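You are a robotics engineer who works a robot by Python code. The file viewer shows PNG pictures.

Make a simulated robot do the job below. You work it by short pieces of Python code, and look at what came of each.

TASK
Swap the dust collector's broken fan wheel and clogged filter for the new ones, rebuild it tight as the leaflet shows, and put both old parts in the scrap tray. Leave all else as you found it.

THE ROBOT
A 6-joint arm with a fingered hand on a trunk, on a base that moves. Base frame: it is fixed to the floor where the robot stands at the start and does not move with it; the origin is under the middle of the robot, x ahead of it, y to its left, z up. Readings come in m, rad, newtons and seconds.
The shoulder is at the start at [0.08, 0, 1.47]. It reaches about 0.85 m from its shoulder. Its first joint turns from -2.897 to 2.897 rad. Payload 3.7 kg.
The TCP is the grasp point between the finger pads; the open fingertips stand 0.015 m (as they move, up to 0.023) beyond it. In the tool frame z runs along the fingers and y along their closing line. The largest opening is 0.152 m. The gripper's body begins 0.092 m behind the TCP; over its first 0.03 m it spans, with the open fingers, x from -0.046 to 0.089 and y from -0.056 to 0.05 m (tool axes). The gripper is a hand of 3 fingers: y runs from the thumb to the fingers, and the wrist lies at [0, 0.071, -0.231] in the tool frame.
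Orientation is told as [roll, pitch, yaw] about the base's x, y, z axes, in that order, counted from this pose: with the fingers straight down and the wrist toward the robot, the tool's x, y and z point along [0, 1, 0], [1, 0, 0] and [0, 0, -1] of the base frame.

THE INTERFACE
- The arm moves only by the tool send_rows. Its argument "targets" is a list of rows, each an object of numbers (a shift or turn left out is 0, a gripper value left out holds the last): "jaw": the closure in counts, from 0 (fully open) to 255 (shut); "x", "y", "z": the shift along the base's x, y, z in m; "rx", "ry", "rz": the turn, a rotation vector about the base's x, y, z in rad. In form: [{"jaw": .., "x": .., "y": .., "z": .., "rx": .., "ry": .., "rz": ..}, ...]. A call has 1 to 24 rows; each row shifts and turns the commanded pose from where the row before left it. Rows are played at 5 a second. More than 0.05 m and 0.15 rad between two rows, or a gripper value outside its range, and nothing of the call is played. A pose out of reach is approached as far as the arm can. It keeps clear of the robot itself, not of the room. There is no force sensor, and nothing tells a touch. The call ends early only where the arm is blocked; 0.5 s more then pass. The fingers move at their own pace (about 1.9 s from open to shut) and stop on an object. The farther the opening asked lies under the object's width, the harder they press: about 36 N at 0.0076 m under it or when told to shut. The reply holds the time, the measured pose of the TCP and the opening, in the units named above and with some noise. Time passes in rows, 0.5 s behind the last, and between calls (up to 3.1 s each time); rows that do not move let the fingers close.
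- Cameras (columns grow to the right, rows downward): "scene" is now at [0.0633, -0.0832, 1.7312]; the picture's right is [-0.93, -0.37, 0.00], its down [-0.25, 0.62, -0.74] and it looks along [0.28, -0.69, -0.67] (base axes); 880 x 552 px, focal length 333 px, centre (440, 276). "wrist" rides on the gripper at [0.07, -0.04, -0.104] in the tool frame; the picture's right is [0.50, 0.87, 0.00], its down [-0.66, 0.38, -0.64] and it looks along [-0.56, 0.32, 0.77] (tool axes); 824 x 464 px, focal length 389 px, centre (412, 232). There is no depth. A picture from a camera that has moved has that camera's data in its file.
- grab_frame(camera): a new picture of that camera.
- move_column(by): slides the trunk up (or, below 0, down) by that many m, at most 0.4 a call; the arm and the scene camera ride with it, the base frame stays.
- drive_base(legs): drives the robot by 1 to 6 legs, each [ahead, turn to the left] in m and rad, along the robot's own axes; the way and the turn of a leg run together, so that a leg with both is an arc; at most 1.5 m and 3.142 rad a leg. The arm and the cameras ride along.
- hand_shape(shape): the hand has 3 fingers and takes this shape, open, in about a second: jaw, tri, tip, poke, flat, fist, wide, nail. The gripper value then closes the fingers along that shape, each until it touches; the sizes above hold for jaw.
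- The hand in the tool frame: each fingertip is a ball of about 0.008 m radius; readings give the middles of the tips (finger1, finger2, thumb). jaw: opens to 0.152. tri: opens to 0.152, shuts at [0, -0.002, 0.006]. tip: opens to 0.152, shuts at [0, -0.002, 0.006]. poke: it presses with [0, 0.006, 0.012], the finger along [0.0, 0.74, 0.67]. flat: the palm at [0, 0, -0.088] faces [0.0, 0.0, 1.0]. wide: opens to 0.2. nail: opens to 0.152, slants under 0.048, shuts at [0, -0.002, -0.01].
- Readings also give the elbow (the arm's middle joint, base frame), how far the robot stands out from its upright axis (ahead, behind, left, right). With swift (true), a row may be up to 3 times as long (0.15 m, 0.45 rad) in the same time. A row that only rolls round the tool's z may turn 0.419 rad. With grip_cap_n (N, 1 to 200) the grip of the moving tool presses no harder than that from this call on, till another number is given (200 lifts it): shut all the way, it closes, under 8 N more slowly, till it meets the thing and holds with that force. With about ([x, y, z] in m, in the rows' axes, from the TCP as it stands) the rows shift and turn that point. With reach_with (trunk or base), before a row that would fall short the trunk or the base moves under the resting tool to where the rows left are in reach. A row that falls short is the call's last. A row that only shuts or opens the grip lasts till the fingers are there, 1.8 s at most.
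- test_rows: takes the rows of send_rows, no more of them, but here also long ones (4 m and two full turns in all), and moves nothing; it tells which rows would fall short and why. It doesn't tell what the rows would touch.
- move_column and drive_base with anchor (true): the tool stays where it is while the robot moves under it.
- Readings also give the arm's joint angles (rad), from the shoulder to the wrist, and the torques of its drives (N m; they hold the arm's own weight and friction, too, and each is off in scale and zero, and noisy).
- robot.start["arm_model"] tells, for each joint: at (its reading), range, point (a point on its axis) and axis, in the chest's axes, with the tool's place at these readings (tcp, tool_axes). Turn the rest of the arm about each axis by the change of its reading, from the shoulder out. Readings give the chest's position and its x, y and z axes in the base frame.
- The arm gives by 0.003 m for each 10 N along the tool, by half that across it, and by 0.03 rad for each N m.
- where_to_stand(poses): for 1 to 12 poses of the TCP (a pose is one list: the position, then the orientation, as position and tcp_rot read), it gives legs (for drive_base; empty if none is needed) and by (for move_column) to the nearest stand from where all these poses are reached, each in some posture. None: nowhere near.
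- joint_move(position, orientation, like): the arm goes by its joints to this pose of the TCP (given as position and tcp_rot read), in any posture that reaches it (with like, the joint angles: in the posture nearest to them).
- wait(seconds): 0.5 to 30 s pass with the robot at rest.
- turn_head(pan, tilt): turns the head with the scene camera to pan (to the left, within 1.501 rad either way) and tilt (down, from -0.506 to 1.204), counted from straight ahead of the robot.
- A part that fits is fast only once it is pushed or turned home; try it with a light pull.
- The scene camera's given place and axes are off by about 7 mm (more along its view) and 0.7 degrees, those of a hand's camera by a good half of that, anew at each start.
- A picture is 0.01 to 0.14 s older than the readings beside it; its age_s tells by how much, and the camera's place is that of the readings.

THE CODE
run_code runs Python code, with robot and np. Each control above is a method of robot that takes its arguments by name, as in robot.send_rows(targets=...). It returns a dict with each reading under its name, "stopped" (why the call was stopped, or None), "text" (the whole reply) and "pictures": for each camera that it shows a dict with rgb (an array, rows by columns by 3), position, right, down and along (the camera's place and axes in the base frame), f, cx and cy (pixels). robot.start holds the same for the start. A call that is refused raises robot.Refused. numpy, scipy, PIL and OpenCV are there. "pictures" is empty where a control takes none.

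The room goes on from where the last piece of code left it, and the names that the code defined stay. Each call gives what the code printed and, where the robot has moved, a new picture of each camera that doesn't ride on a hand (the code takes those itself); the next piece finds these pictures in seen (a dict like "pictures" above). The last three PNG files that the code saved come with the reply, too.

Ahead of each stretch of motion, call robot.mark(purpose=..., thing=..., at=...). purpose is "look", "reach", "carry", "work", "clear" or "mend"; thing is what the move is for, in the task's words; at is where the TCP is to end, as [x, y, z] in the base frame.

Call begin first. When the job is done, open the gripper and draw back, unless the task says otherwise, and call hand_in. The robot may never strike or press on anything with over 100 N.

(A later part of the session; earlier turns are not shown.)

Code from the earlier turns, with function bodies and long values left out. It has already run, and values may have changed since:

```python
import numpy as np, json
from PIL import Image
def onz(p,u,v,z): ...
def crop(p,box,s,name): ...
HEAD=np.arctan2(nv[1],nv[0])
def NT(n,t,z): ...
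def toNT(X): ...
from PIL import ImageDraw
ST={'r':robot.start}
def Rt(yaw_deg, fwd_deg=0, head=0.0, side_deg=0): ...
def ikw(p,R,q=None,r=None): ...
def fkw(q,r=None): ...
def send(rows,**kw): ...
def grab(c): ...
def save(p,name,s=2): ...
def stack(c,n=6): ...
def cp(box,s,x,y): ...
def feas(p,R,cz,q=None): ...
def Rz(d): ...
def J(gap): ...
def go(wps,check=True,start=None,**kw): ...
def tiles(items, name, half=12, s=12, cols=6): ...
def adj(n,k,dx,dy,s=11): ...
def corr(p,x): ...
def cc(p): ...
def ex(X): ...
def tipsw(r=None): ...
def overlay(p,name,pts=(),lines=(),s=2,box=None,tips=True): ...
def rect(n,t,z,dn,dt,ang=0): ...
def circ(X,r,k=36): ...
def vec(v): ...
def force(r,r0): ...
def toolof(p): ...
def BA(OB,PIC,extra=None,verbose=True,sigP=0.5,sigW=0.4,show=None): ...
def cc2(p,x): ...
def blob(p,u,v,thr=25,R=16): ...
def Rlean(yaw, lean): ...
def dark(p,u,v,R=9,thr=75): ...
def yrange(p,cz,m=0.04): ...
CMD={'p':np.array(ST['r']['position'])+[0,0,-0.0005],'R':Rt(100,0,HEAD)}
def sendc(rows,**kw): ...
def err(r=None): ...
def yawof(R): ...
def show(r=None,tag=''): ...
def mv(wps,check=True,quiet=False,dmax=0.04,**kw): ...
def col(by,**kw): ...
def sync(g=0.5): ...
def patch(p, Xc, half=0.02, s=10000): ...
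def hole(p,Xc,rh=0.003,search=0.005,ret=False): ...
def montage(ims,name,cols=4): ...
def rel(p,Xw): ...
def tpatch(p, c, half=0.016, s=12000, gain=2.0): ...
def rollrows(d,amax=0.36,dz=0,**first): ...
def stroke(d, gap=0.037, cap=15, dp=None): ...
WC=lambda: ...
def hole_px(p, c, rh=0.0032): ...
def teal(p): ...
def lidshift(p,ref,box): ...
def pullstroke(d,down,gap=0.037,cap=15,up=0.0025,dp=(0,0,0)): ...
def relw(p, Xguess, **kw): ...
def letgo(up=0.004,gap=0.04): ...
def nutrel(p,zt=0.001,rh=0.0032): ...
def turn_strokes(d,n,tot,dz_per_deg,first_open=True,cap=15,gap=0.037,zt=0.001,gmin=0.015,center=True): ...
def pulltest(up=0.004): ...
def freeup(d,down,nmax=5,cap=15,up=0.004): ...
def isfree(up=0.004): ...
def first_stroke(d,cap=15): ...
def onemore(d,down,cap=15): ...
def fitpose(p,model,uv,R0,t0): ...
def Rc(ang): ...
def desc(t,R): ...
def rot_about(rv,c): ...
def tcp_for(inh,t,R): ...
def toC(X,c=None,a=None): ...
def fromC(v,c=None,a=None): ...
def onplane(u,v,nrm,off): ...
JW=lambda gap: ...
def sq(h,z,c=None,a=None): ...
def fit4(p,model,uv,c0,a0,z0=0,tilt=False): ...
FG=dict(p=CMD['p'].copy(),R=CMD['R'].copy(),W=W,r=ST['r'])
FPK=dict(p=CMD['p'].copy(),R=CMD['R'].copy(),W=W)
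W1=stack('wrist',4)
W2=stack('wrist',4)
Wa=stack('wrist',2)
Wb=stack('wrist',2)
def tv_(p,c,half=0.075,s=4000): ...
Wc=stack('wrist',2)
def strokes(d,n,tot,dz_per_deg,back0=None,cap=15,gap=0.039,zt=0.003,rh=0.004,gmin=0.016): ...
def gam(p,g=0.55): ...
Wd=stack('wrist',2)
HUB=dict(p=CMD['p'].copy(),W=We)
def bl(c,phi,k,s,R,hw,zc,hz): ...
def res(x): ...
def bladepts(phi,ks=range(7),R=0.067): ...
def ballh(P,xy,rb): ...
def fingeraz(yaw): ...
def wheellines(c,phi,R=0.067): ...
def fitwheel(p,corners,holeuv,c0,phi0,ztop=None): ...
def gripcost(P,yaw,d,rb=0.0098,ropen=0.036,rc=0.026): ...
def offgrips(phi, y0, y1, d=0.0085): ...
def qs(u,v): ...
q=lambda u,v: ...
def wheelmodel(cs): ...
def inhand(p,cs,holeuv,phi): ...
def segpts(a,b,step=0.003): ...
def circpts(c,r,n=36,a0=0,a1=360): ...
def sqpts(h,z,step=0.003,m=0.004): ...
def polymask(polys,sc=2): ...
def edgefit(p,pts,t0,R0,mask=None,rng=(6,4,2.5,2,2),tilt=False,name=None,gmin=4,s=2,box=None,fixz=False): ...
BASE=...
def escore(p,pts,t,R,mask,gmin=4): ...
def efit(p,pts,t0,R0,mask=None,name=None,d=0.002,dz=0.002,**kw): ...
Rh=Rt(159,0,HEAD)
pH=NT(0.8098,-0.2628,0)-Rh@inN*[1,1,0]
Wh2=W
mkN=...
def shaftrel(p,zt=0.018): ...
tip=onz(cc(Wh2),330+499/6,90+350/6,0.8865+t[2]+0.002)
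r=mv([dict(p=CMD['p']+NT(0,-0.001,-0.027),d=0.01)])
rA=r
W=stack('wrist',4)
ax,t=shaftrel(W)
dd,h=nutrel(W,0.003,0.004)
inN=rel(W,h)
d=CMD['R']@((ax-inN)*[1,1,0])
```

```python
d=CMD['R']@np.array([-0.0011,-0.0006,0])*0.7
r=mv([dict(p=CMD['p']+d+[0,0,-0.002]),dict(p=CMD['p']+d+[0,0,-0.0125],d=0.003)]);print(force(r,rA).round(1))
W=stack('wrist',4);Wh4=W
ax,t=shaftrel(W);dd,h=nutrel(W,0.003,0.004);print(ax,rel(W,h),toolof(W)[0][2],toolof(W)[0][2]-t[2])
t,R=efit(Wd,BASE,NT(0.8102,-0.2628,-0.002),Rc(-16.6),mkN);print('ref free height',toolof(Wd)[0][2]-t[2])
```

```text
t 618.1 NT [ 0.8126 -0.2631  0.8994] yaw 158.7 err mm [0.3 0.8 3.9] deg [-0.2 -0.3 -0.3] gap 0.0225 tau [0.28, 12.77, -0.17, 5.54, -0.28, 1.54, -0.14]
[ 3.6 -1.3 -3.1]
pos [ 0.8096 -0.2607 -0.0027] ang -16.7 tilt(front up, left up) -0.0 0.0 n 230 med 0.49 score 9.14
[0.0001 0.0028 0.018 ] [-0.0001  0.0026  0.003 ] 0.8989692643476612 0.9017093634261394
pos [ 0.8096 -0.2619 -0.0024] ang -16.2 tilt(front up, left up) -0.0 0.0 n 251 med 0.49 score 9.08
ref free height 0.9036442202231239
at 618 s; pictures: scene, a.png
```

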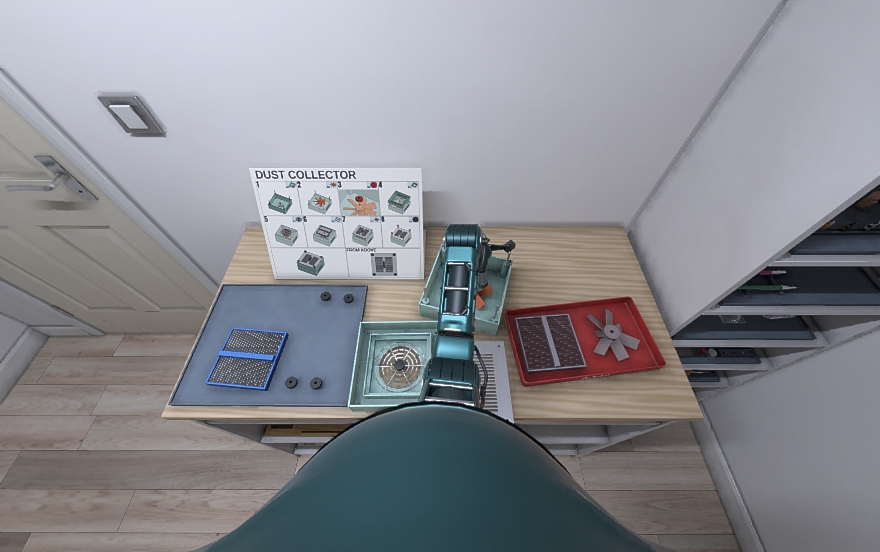

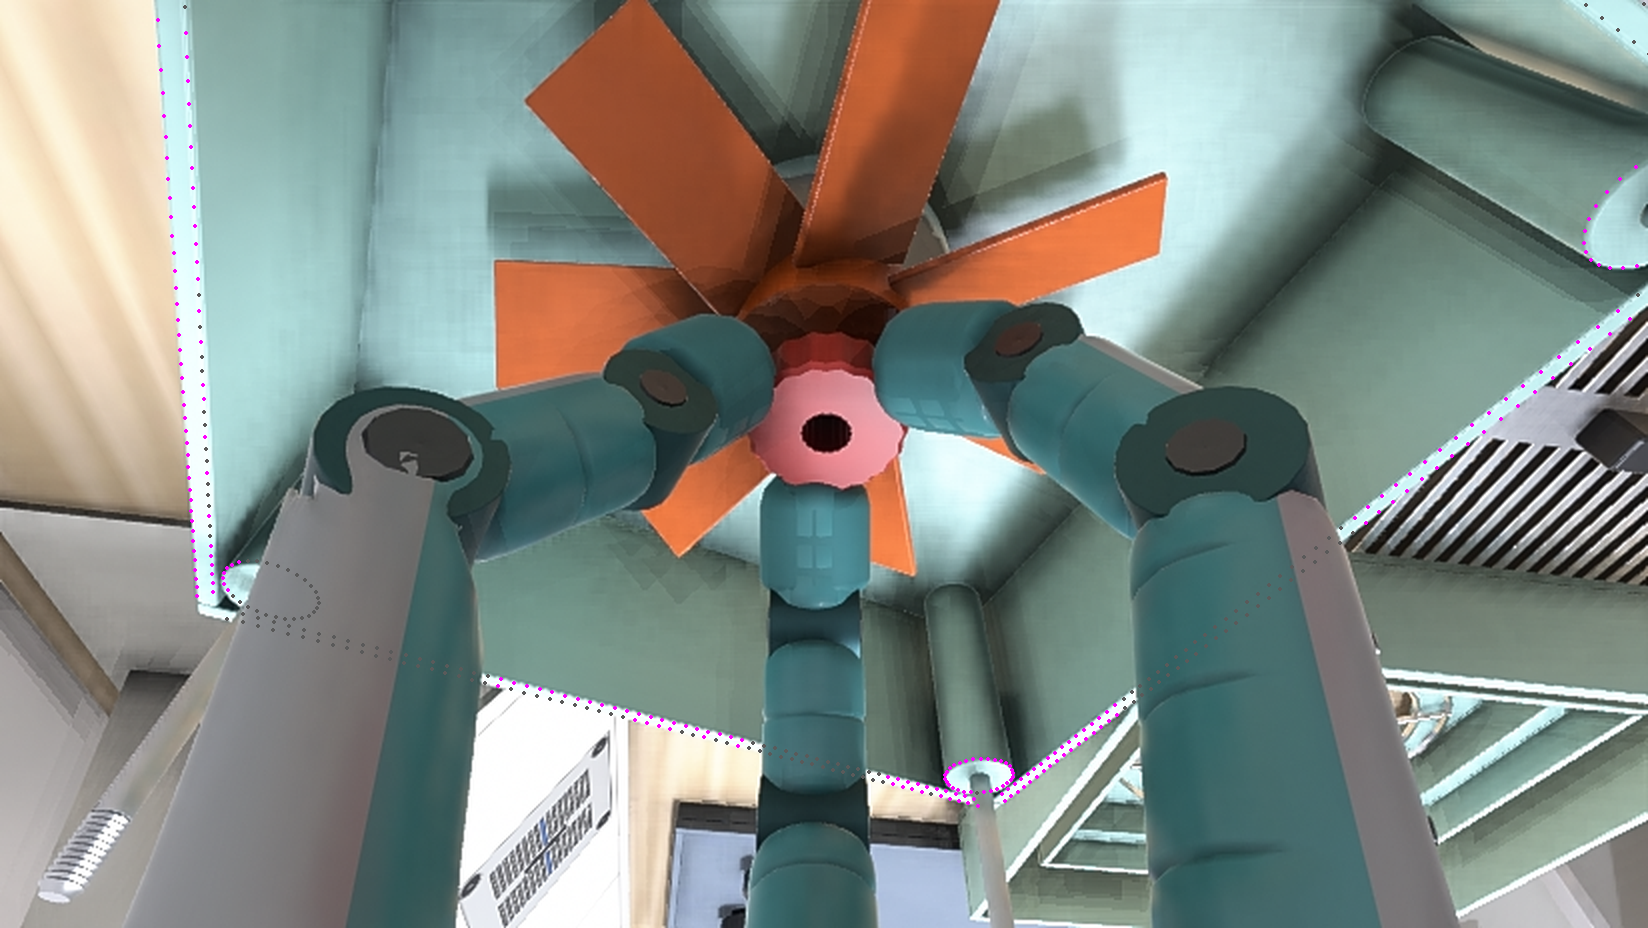

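```python
AX=NT(0.8093,-0.263,0);inN=np.array([0,0.002,0])
robot.mark(purpose='work',thing='red hub nut',at=[float(v) for v in AX+[0,0,0.894]])
wps=[]
for k in range(1,15):
    Rk=Rt(159-116*k/14,0,HEAD);wps.append(dict(p=AX-Rk@inN+[0,0,0.8958],R=Rk,a=0.149))
r=mv(wps);print(r['fingertips'])
W=stack('wrist',3);Wh5=W;dd,h=nutrel(W,0.003,0.004);print(rel(W,h),toolof(W)[0][2])
crop(gam(W,0.8),(300,110,520,310),4,'a.png')
```

```text
t 621.4 NT [ 0.8083 -0.2645  0.8983] yaw 42.5 err mm [ 0.5 -0.1  2.5] deg [-0.4  0.1 -0.5] gap 0.0236 tau [-0.83, 15.39, -0.23, 4.21, 0.27, -0.02, -0.29]
[[0.017, 0.0101, 0.0053], [-0.0164, 0.0092, 0.0056], [0.0, -0.0173, 0.007]]
[-0.0005  0.0022  0.003 ] 0.8985168715753866
at 621 s; pictures: scene, a.png
```

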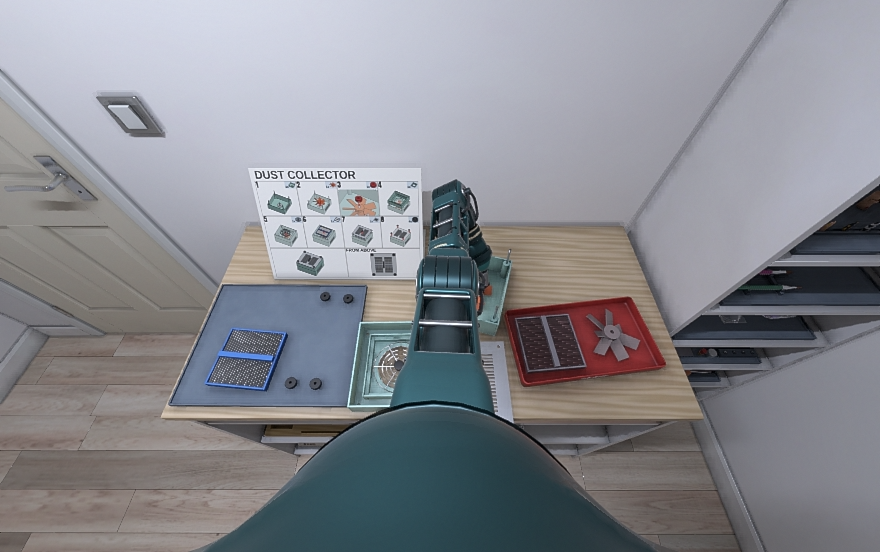

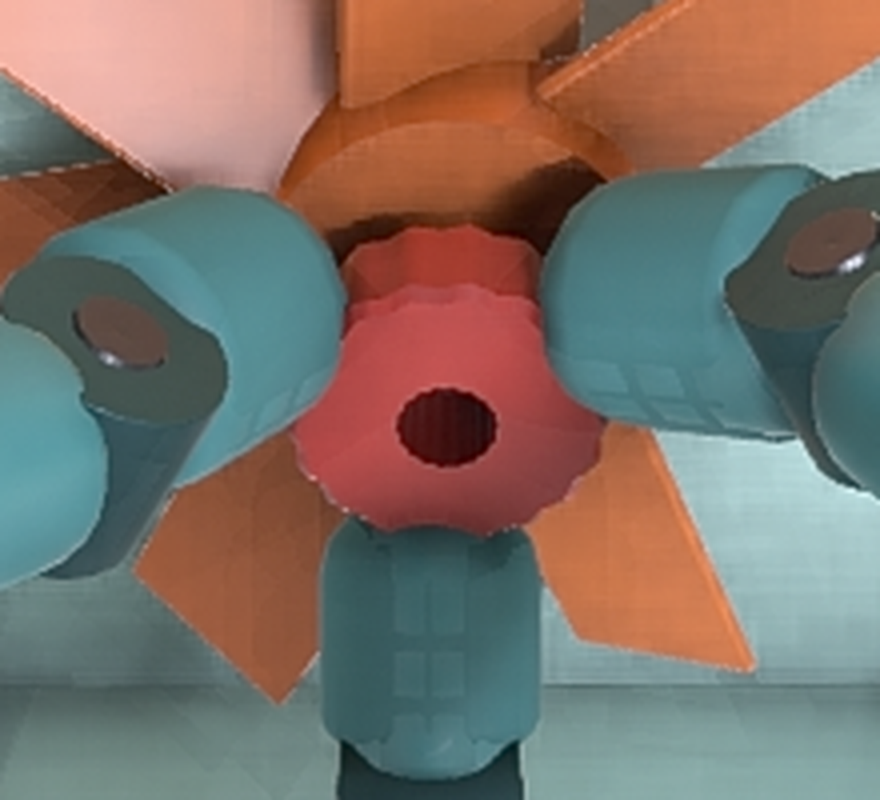

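```python
r=sendc([dict(jaw=J(0.039)),vec(AX+[0,0,0.8972]-CMD['p'])]+rollrows(117)+[dict(jaw=255)]+rollrows(-117),grip_cap_n=15);show(r)
tot=-233
tot=strokes(-117,6,tot,0.00125/360);print(CMD['p'])
```

```text
t 626.9 NT [ 0.8091 -0.2637  0.8978] yaw 42.7 err mm [-0.2 -0.7  0.6] deg [-0.6  0.1 -0.3] gap 0.0219 tau [-0.45, 19.06, -0.37, 6.13, -0.1, 0.4, -0.09]
-350 rel [ 0.4 -0.3] err [ 1.3 -1.   2. ] [-0.4 -0.  -0.3] gap 0.0225 z 0.8992 tau [0.08, 14.74, -0.21, 4.62, -0.06, -0.6, -0.34]
-467 rel [ 2.8 -0.1] err [ 0.5 -0.6  1. ] [-0.6  0.4 -0.3] gap 0.0203 z 0.8974 tau [-0.89, 18.84, -0.37, 5.61, 0.19, 0.16, -0.15]
-584 rel [ 0.8 -0.4] err [-0.6 -1.   1.3] [-0.4 -0.  -0.2] gap 0.0237 z 0.8977 tau [-0.25, 16.71, -0.21, 4.16, -0.01, -0.74, -0.39]
-701 rel [2. 1.] err [ 0.8 -1.7  0.4] [-0.3  0.1 -0.3] gap 0.0213 z 0.896 tau [-2.15, 18.3, -0.46, 5.06, 0.67, -0.25, -0.44]
-818 rel [ 0.9 -0.8] err [ 0.8 -0.2  1.3] [-0.2  0.3 -0.3] gap 0.02 z 0.8969 tau [-1.23, 17.34, -0.28, 5.13, 0.28, -0.57, -0.34]
-935 rel [1.8 1.3] err [ 0.3 -2.6 -0.4] [-0.6  0.2 -0.4] gap 0.022 z 0.8944 tau [-2.75, 17.51, -0.08, 5.69, 0.83, 0.04, -0.4]
[ 0.6871 -0.502   0.8948]
at 658 s; pictures: scene, a.png, b.png
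```

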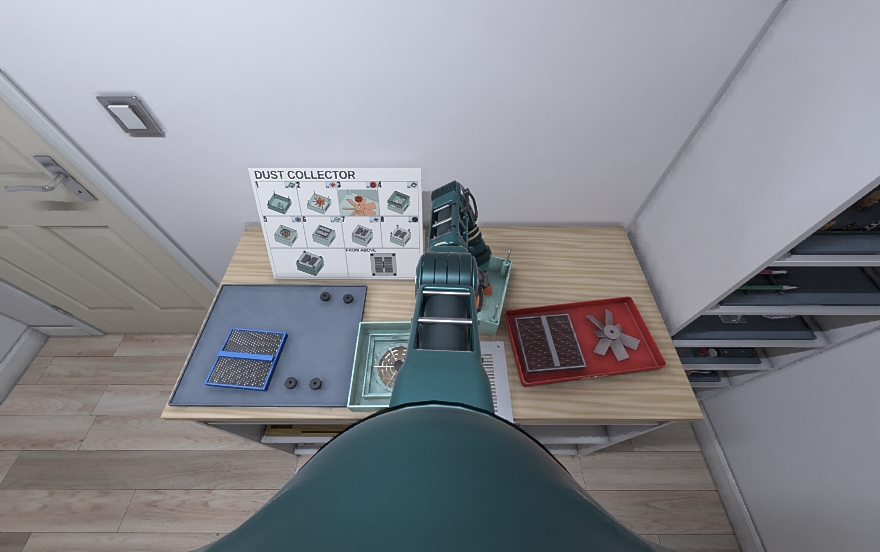

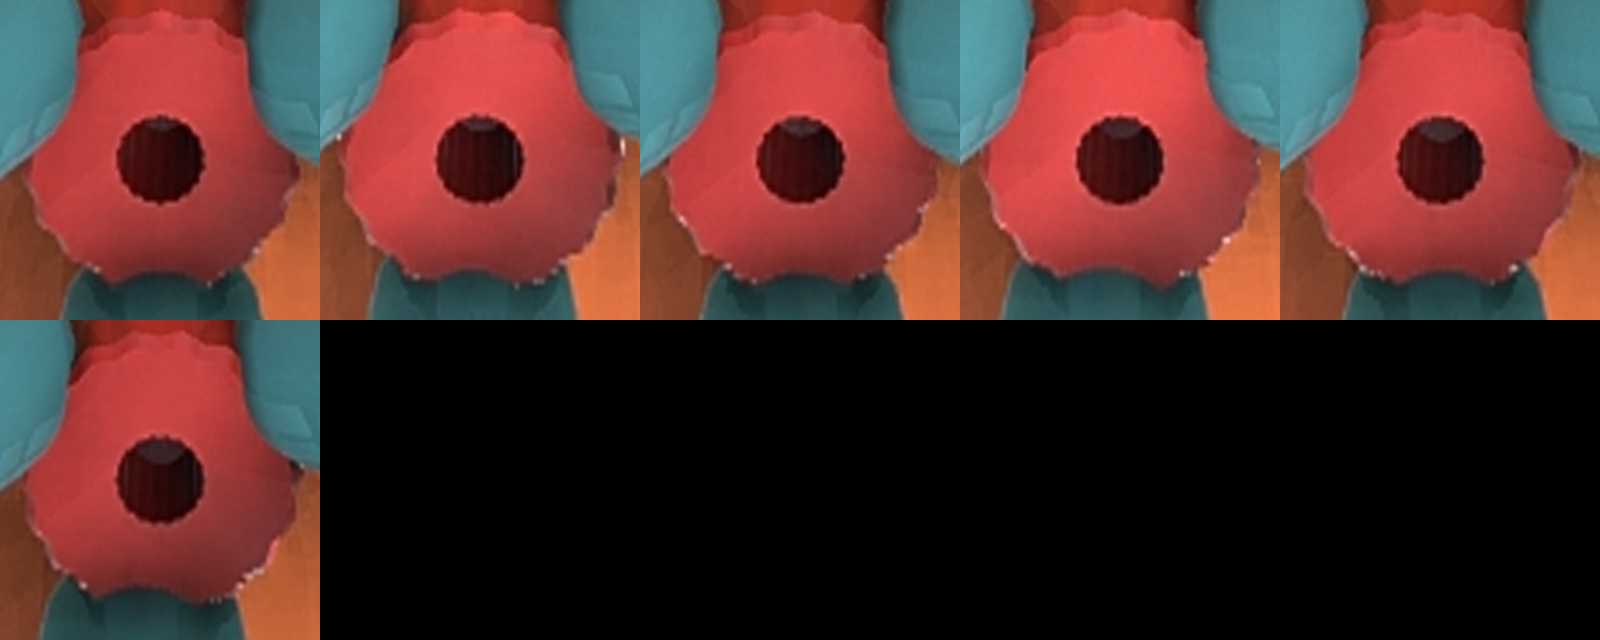

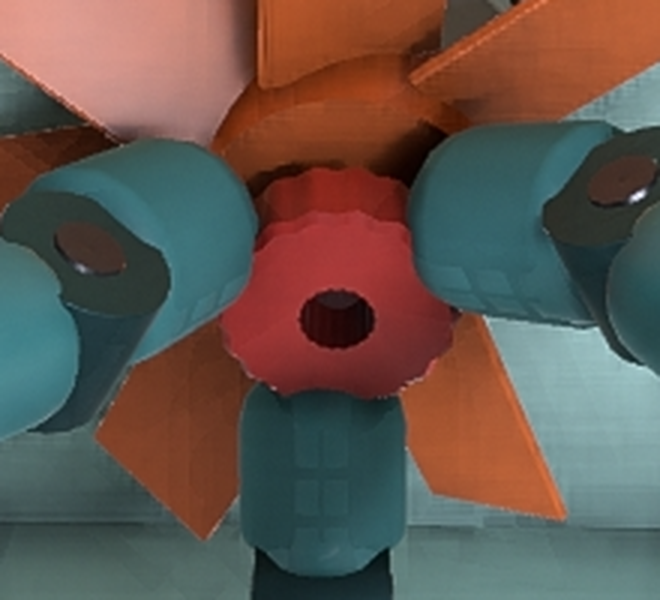

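```python
def strokes(d,n,tot,dz_per_deg,back0=None,cap=15,gap=0.039,zt=0.003,rh=0.004,gmin=0.016,shift=None,tight=None,slow=False):
    ims=[];acc=np.zeros(3) if shift is None else np.array(shift,float)
    for i in range(n):
        b=d if (i>0 or back0 is None) else back0
        rows=[dict(jaw=J(gap))]+rollrows(-b)
        acc+=[0,0,dz_per_deg*d]
        if np.linalg.norm(acc)>0.0007: rows+=[vec(acc)];acc=np.zeros(3)
        rows+=[dict(jaw=255)]+rollrows(d,amax=0.22 if slow else 0.36)
        r=sendc(rows,grip_cap_n=cap);tot+=d
        p=grab('wrist');dd,h=nutrel(p,zt,rh);e=err()
        print(tot,'rel',(toNT(dd)*1000).round(1)[:2],'err',e[0].round(1),e[1].round(1),'gap',r['finger_gap'],'z',r['position'][2],'tau',r['joint torques'])
        ims.append(tpatch(gam(p,0.75),rel(p,h),gain=1.1).resize((320,320)));ST['last']=p
        if r['finger_gap']<gmin or r['finger_gap']>0.032: print('GRIP LOST?');break
        if tight is not None and e[1][2]>tight: print('resistance');break
    montage(ims,'a.png',cols=5);crop(p,(300,110,520,310),3,'b.png')
    return tot
tot=strokes(-117,5,tot,0.0007/360,shift=NT(0.0005,-0.001,0),tight=0.35);print(CMD['p'])
```

```text
-1052 rel [ 3.6 -0.3] err [-2.   0.   0.3] [-0.2  0.6 -0.2] gap 0.022 z 0.8948 tau [-0.11, 18.27, -0.35, 7.49, -0.41, 1.1, 0.26]
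-1169 rel [3.2 0.9] err [-2.1 -1.4  0.3] [-0.5  0.6 -0.6] gap 0.0225 z 0.8948 tau [-1.38, 18.58, -0.21, 6.06, 0.01, 0.2, -0.14]
-1286 rel [2.9 0. ] err [-2.   0.4  0.9] [-0.4  0.4 -0.2] gap 0.0211 z 0.8954 tau [-0.78, 18.91, -0.22, 6.45, -0.02, 0.51, -0.02]
-1403 rel [2.5 1.7] err [-0.6 -1.4 -0.1] [-0.6  0.6 -0.4] gap 0.0237 z 0.8944 tau [-2.38, 19.44, -0.3, 5.65, 0.32, 0.22, -0.28]
-1520 rel [1.9 1.6] err [-1.4 -0.3  0.1] [-0.4  0.3  0.4] gap 0.0224 z 0.8937 tau [-0.28, 19.08, -0.38, 6.93, -0.29, 0.34, 0.16]
resistance
[ 0.6873 -0.5031  0.8936]
at 686 s; pictures: scene, a.png, b.png
```

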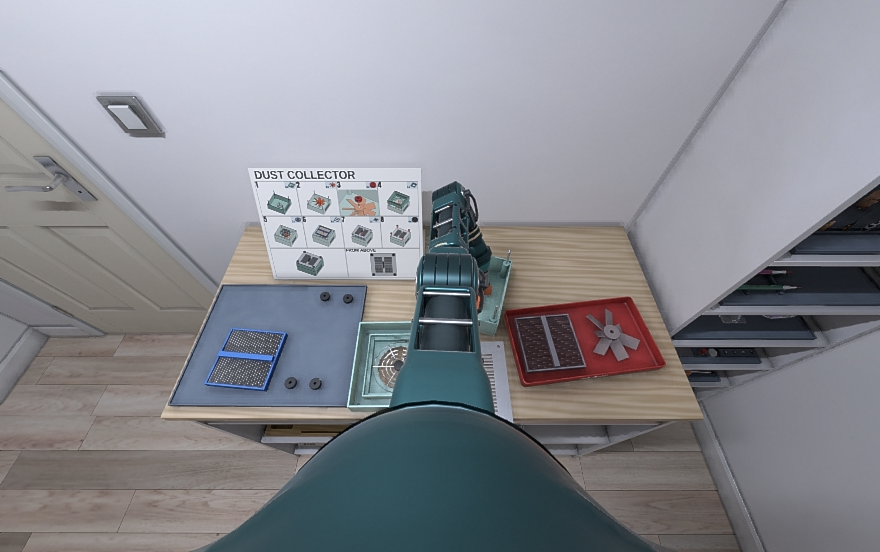

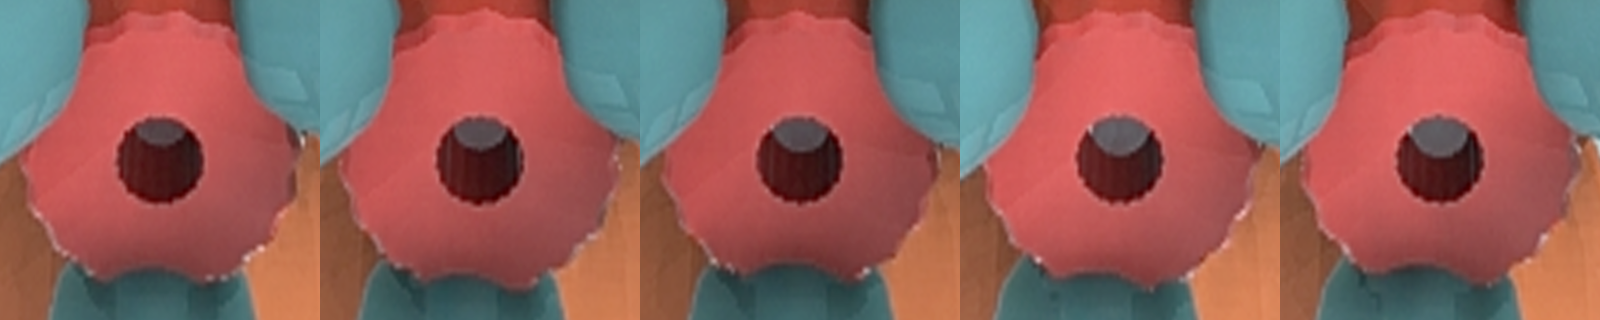

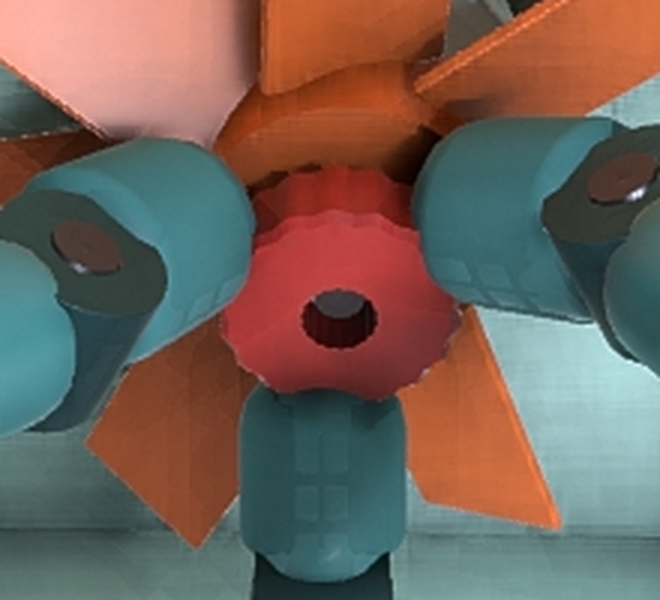

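```python
def bore(p,zt=0.003,rh=0.004,half=0.007,s=50000):
    dd,h=nutrel(p,zt,rh);im=tpatch(gam(p,0.7),rel(p,h),half=half,s=s,gain=1.1);d=ImageDraw.Draw(im);k=im.width//2;d.line([(0,k),(2*k,k)],fill=(0,255,0));return im
W=stack('wrist',6);Wt1=W
montage([bore(Wa),bore(Wb),bore(W)],'a.png',cols=3)
t,R=efit(W,BASE,NT(0.8102,-0.2628,-0.002),Rc(-16.6),mkN,name='b.png')
t,R=efit(Wa,BASE,NT(0.8102,-0.2628,-0.002),Rc(-16.6),mkN)
```

```text
pos [ 0.8101 -0.2628 -0.002 ] ang -17.5 tilt(front up, left up) -0.0 0.0 n 179 med 0.51 score 8.13
pos [ 0.8112 -0.2642 -0.0025] ang -16.5 tilt(front up, left up) -0.0 0.0 n 185 med 0.49 score 8.13
at 686 s; pictures: b.png
```

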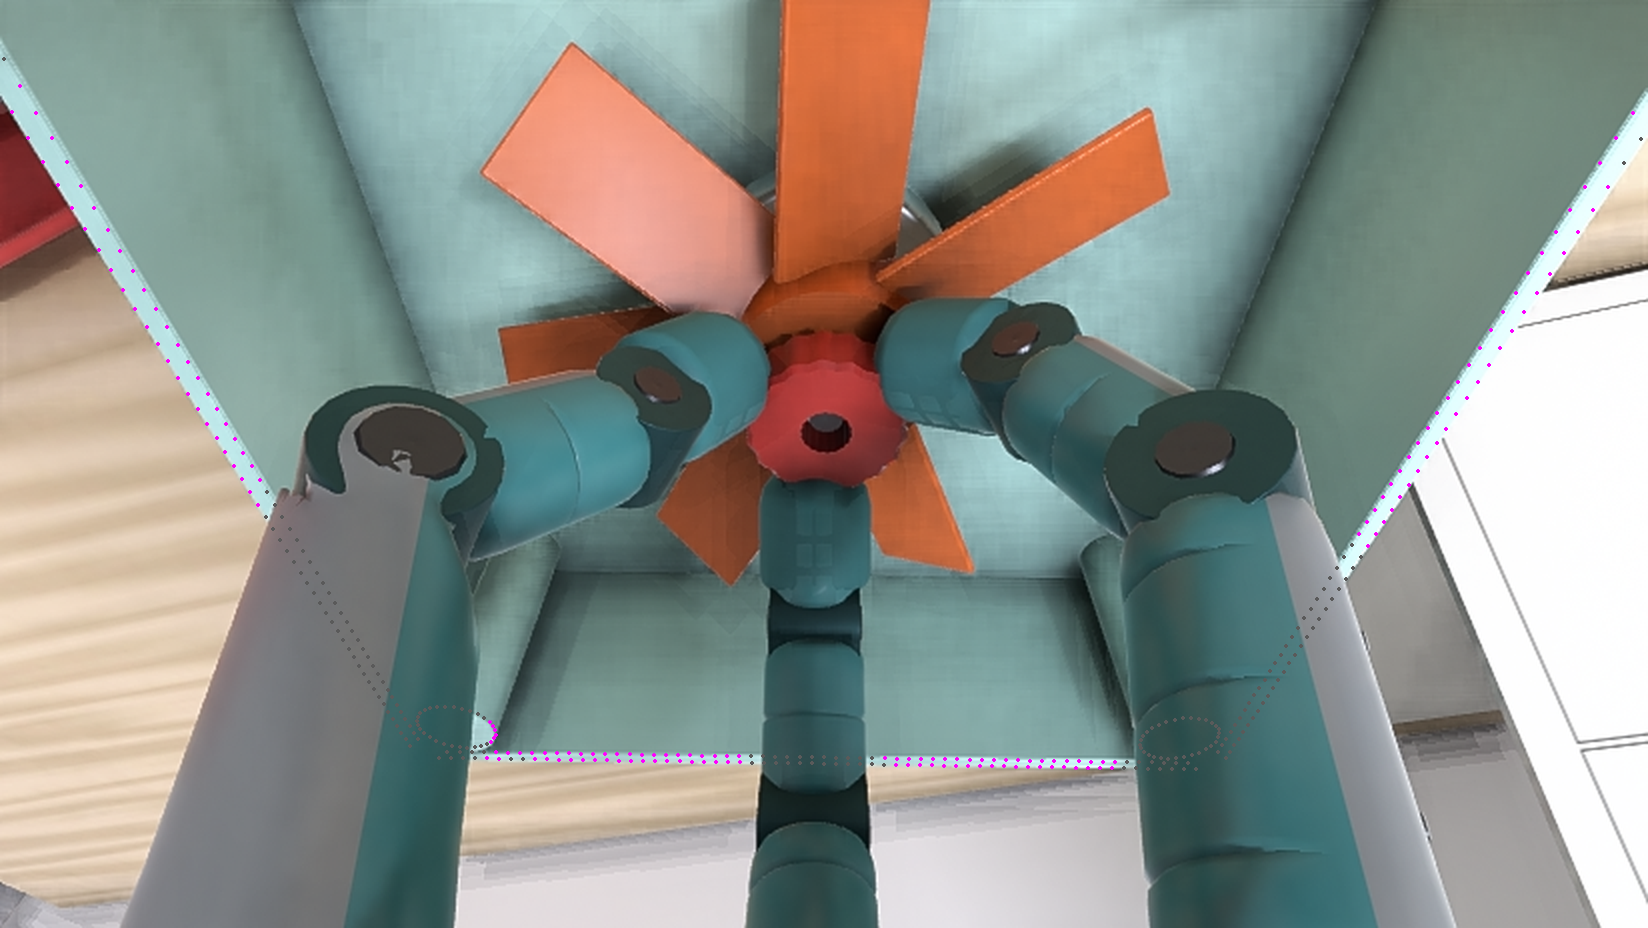

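```python
montage([bore(Wa,s=36000),bore(Wb,s=36000),bore(Wt1,s=36000)],'c.png',cols=3)
```

```text
at 686 s; pictures: c.png
```

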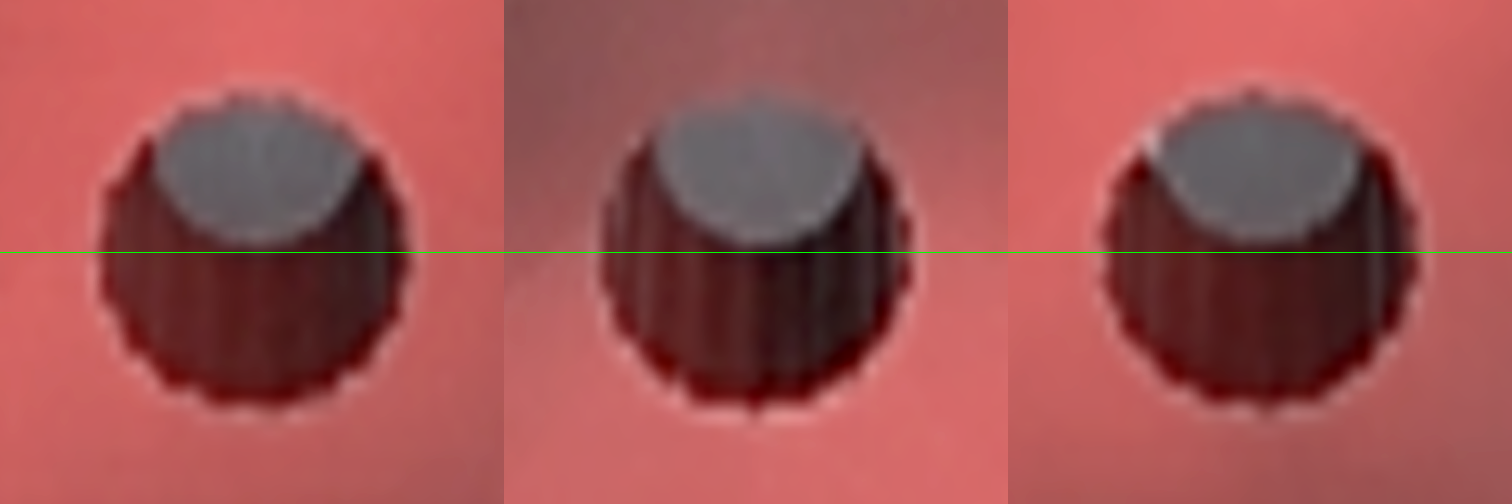

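```python
def knurl(p,zt=0.003,rh=0.004,r0=0.0115,r1=0.0145,nl=16):
    dd,h=nutrel(p,zt,rh);return h
r=sendc([dict(jaw=J(0.039))]+rollrows(26)+[dict(jaw=255),dict()],grip_cap_n=18);show(r)
Wk0=stack('wrist',4)
r=sendc(rollrows(-11,amax=0.06));show(r)
Wk1=stack('wrist',4)
ims=[]
for p in (Wk0,Wk1):
    t,R=efit(p,BASE,NT(0.8102,-0.2628,-0.002),Rc(-17.5),mkN)
    ims.append(Image.fromarray(patch(gam(p,0.8),knurl(p),0.018,16000)[0]))
montage(ims,'c.png',cols=2)
```

```text
t 689.3 NT [ 0.8097 -0.2636  0.8945] yaw 68.8 err mm [-0.1  0.4  0.9] deg [-0.   0.1 -0.2] gap 0.023 tau [-0.02, 15.95, -0.3, 5.8, -0.63, 0.09, -0.14]
 t 690.4 NT [ 0.8103 -0.264   0.8931] yaw 58.5 err mm [ 0.5 -0.  -0.5] deg [-0.4  0.2  0.5] gap 0.0232 tau [-0.28, 17.09, -0.16, 5.93, -0.13, -0.14, 0.05]
pos [ 0.8114 -0.2632 -0.0024] ang -17.0 tilt(front up, left up) -0.0 0.0 n 259 med 0.50 score 8.19
pos [ 0.8115 -0.2638 -0.0029] ang -17.4 tilt(front up, left up) -0.0 0.0 n 213 med 0.48 score 7.87
at 690 s; pictures: scene, c.png
```

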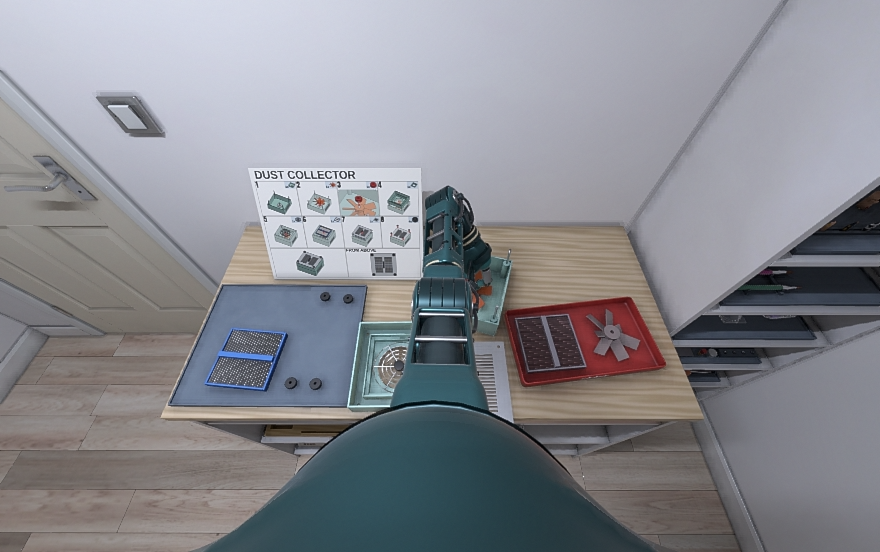

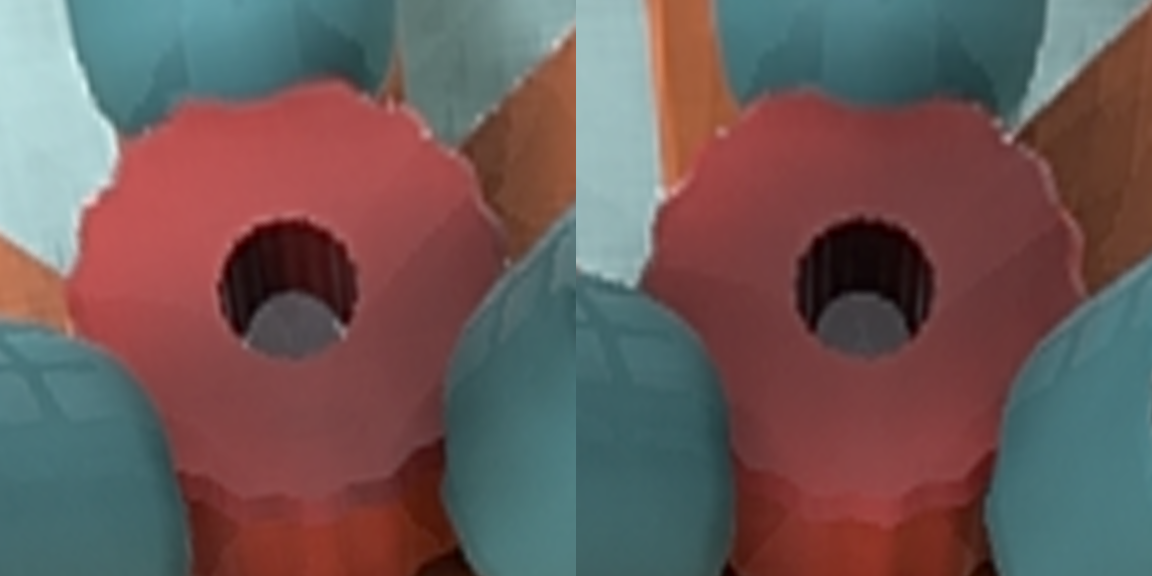

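```python
r=sendc([dict(jaw=255)]+rollrows(-9,amax=0.05),grip_cap_n=27);show(r)
Wk2=stack('wrist',4)
t,R=efit(Wk2,BASE,NT(0.8112,-0.2635,-0.002),Rc(-17.5),mkN)
ims.append(Image.fromarray(patch(gam(Wk2,0.8),knurl(Wk2),0.018,16000)[0]))
montage(ims,'c.png',cols=3)
```

```text
t 691.9 NT [ 0.8091 -0.265   0.8937] yaw 50.1 err mm [-0.7 -1.   0.1] deg [0.1 0.5 1.1] gap 0.0232 tau [-1.83, 17.88, -0.19, 5.97, 0.62, -0.14, 0.12]
pos [ 0.8116 -0.2635 -0.0035] ang -16.7 tilt(front up, left up) -0.0 0.0 n 188 med 0.51 score 7.85
at 692 s; pictures: scene, c.png
```

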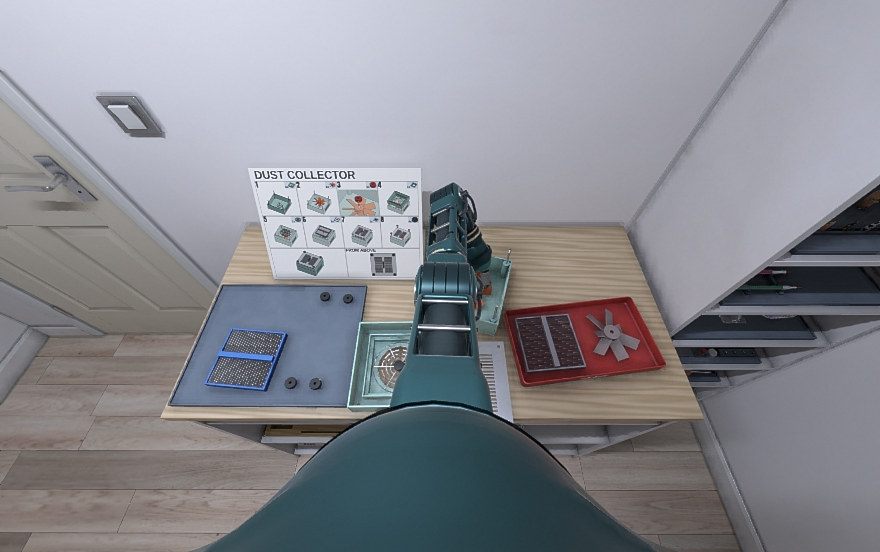

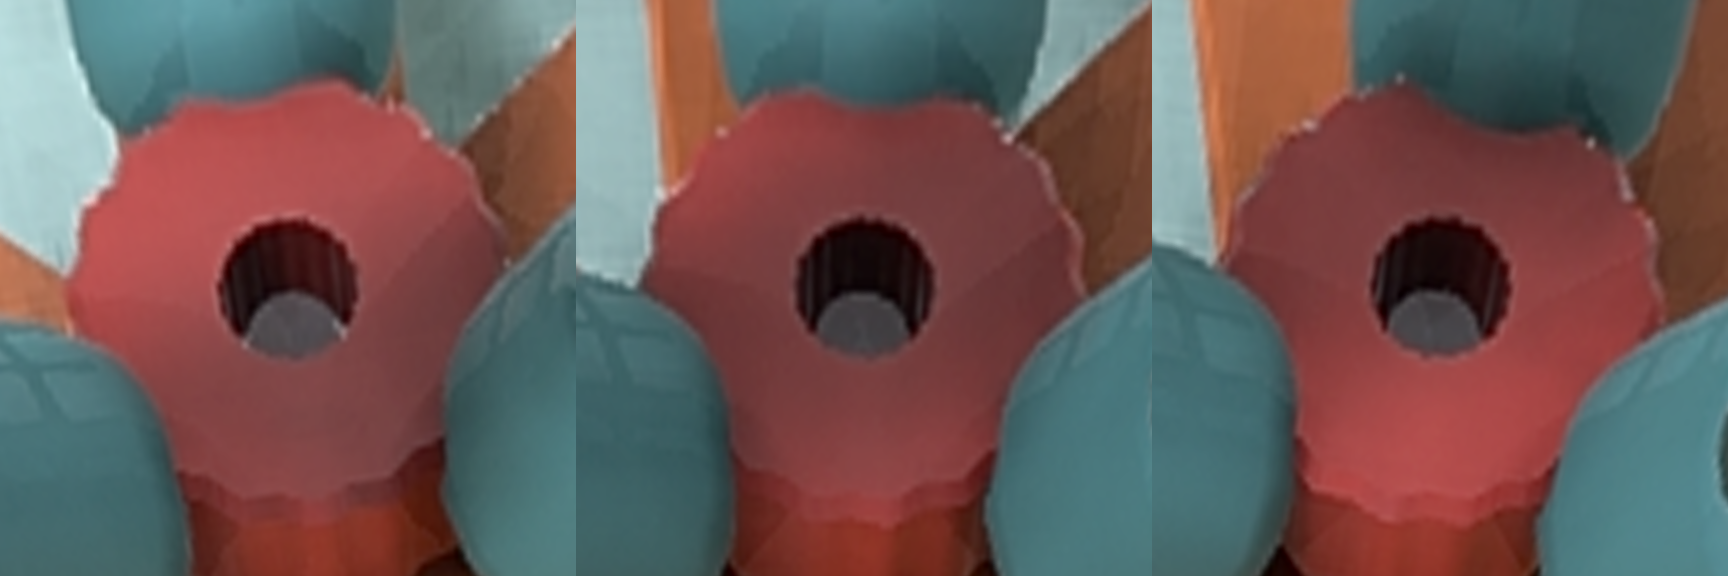

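```python
robot.mark(purpose='clear',thing='red hub nut',at=[float(v) for v in CMD['p']+[0,0,0.113]])
r=sendc([dict(jaw=J(0.042))],grip_cap_n=18);show(r)
r=col(0.1115)
W=stack('wrist',6);Wb1=W
mkO=polymask([[(70,928),(160,480),(190,380),(360,365),(510,320),(620,265),(715,280),(725,350),(590,490),(420,550),(450,928)],[(750,490),(880,490),(890,928),(740,928)],[(905,280),(1150,265),(1270,365),(1400,390),(1490,928),(1150,928),(1160,530),(1020,425),(905,380)]])
t,R=efit(W,BASE,NT(0.8102,-0.263,-0.002),Rc(-17),mkO,name='c.png')
t,R=efit(W1,BASE,NT(0.8102,-0.263,-0.002),Rc(-17),mkO)
t,R=efit(W2,BASE,NT(0.8102,-0.263,-0.002),Rc(-17),mkO)
```

```text
t 693.1 NT [ 0.8105 -0.2623  0.8949] yaw 49.1 err mm [0.7 1.7 1.3] deg [0.1 0.3 0.1] gap 0.0444 tau [0.16, 16.79, -0.36, 5.09, -0.45, -0.17, -0.18]
col t 695.1 NT [ 0.8105 -0.2633  1.0042] yaw 49.0 err mm [ 0.7  0.7 -0.9] deg [0.1 0.3 0. ] gap 0.0434 tau [-0.07, 16.4, -0.34, 5.3, -0.48, -0.18, -0.23]
chest 1.4735
pos [ 0.8107 -0.2637 -0.0036] ang -16.8 tilt(front up, left up) -0.0 0.0 n 232 med 0.48 score 8.94
pos [ 0.8115 -0.2627 -0.0028] ang -16.6 tilt(front up, left up) -0.0 0.0 n 269 med 0.25 score 9.48
pos [ 0.8107 -0.2634 -0.0018] ang -16.7 tilt(front up, left up) -0.0 0.0 n 267 med 0.30 score 9.01
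at 695 s; pictures: scene, c.png
```

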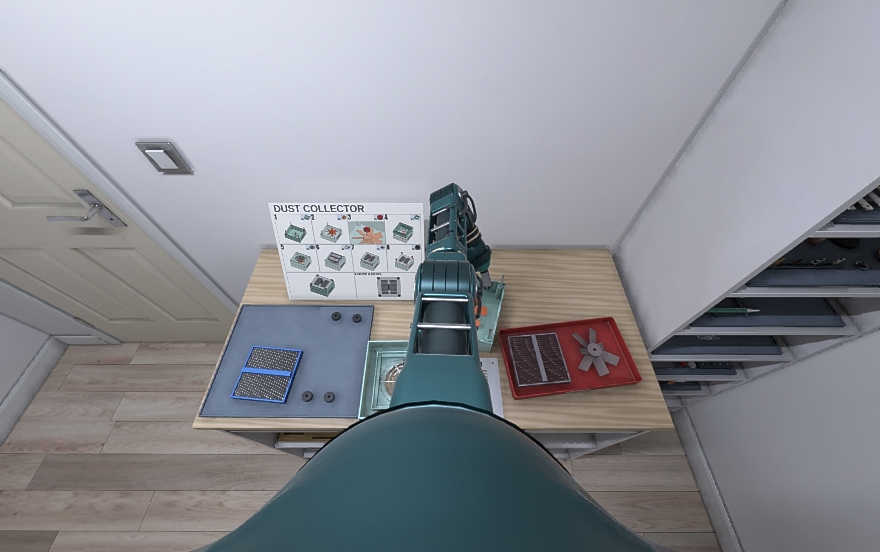

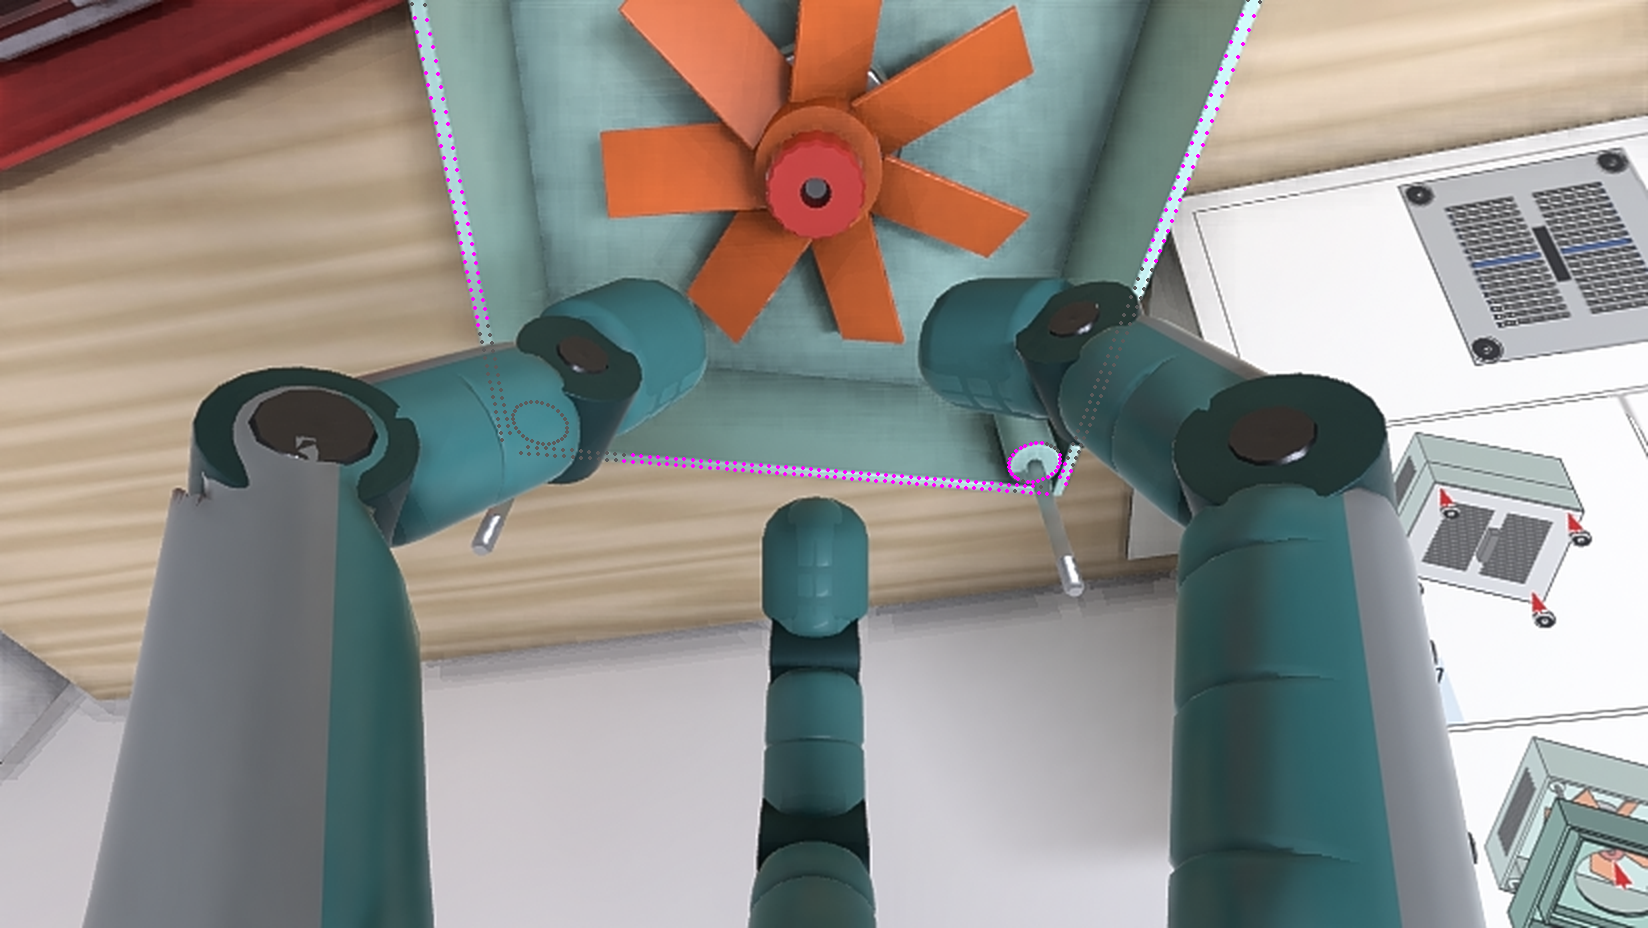

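```python
FR_=sqpts(0.1,0.943)+sqpts(0.097,0.943)+sqpts(0.0745,0.929)+sqpts(0.072,0.929)
mkW=polymask([[(0,50),(170,50),(265,140),(265,270),(230,330),(230,520),(300,620),(410,928),(0,928)],[(755,710),(875,710),(885,928),(745,928)],[(1648,50),(1450,50),(1340,150),(1390,300),(1420,500),(1350,620),(1215,928),(1648,928)]])
for nm,p,c,a,z in (('a',FG['W'],NT(0.8107,-0.2632,0),-16.7,-0.002),('',FG['W_up'],NT(0.811,-0.2635,0),-16.7,0.075),('',FPK['W'],NT(0.607,-0.096,0),0,-0.066),('b',FPK['W_open'],NT(0.607,-0.096,0),0,-0.068),('c',FPK['W_up'],NT(0.607,-0.096,0),0,-0.068)):
    t,R=efit(p,FR_,c+[0,0,z],Rc(a),mkW,name=nm+'.png' if nm else None,tilt=True);t_,R_=toolof(p)
    print('   tool in frame',(R.T@(t_-t)).round(4),'centre',toNT(t+R@[0,0,0.9]),'yaw',round(yawof(R_),1))
```

```text
pos [ 0.8096 -0.2628 -0.0008] ang -16.7 tilt(front up, left up) -0.1 -0.0 n 322 med 0.28 score 12.25
   tool in frame [-0.011  -0.0027  0.9203] centre [ 0.808  -0.2616  0.8992] yaw 161.8
pos [ 0.8012 -0.2635  0.0738] ang -16.6 tilt(front up, left up) 0.4 -0.3 n 342 med 0.25 score 12.01
   tool in frame [-0.01   -0.0033  0.9213] centre [ 0.809  -0.2612  0.9737] yaw 161.7
pos [ 0.6056 -0.1063 -0.0672] ang -0.0 tilt(front up, left up) -0.0 -0.6 n 356 med 0.26 score 11.80
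   tool in frame [-0.0099 -0.0032  0.9214] centre [ 0.6051 -0.0965  0.8328] yaw 178.5
pos [ 0.613  -0.1167 -0.0666] ang -0.2 tilt(front up, left up) -0.5 -1.3 n 331 med 0.28 score 11.49
   tool in frame [-0.0093 -0.002   0.9197] centre [ 0.6057 -0.0968  0.8331] yaw 178.4
pos [ 0.6037 -0.1187 -0.0667] ang 0.1 tilt(front up, left up) 0.1 -1.5 n 551 med 0.25 score 11.42
   tool in frame [-0.0114 -0.0061  0.9902] centre [ 0.6047 -0.0944  0.8329] yaw 178.5
at 695 s; pictures: a.png, b.png, c.png
```

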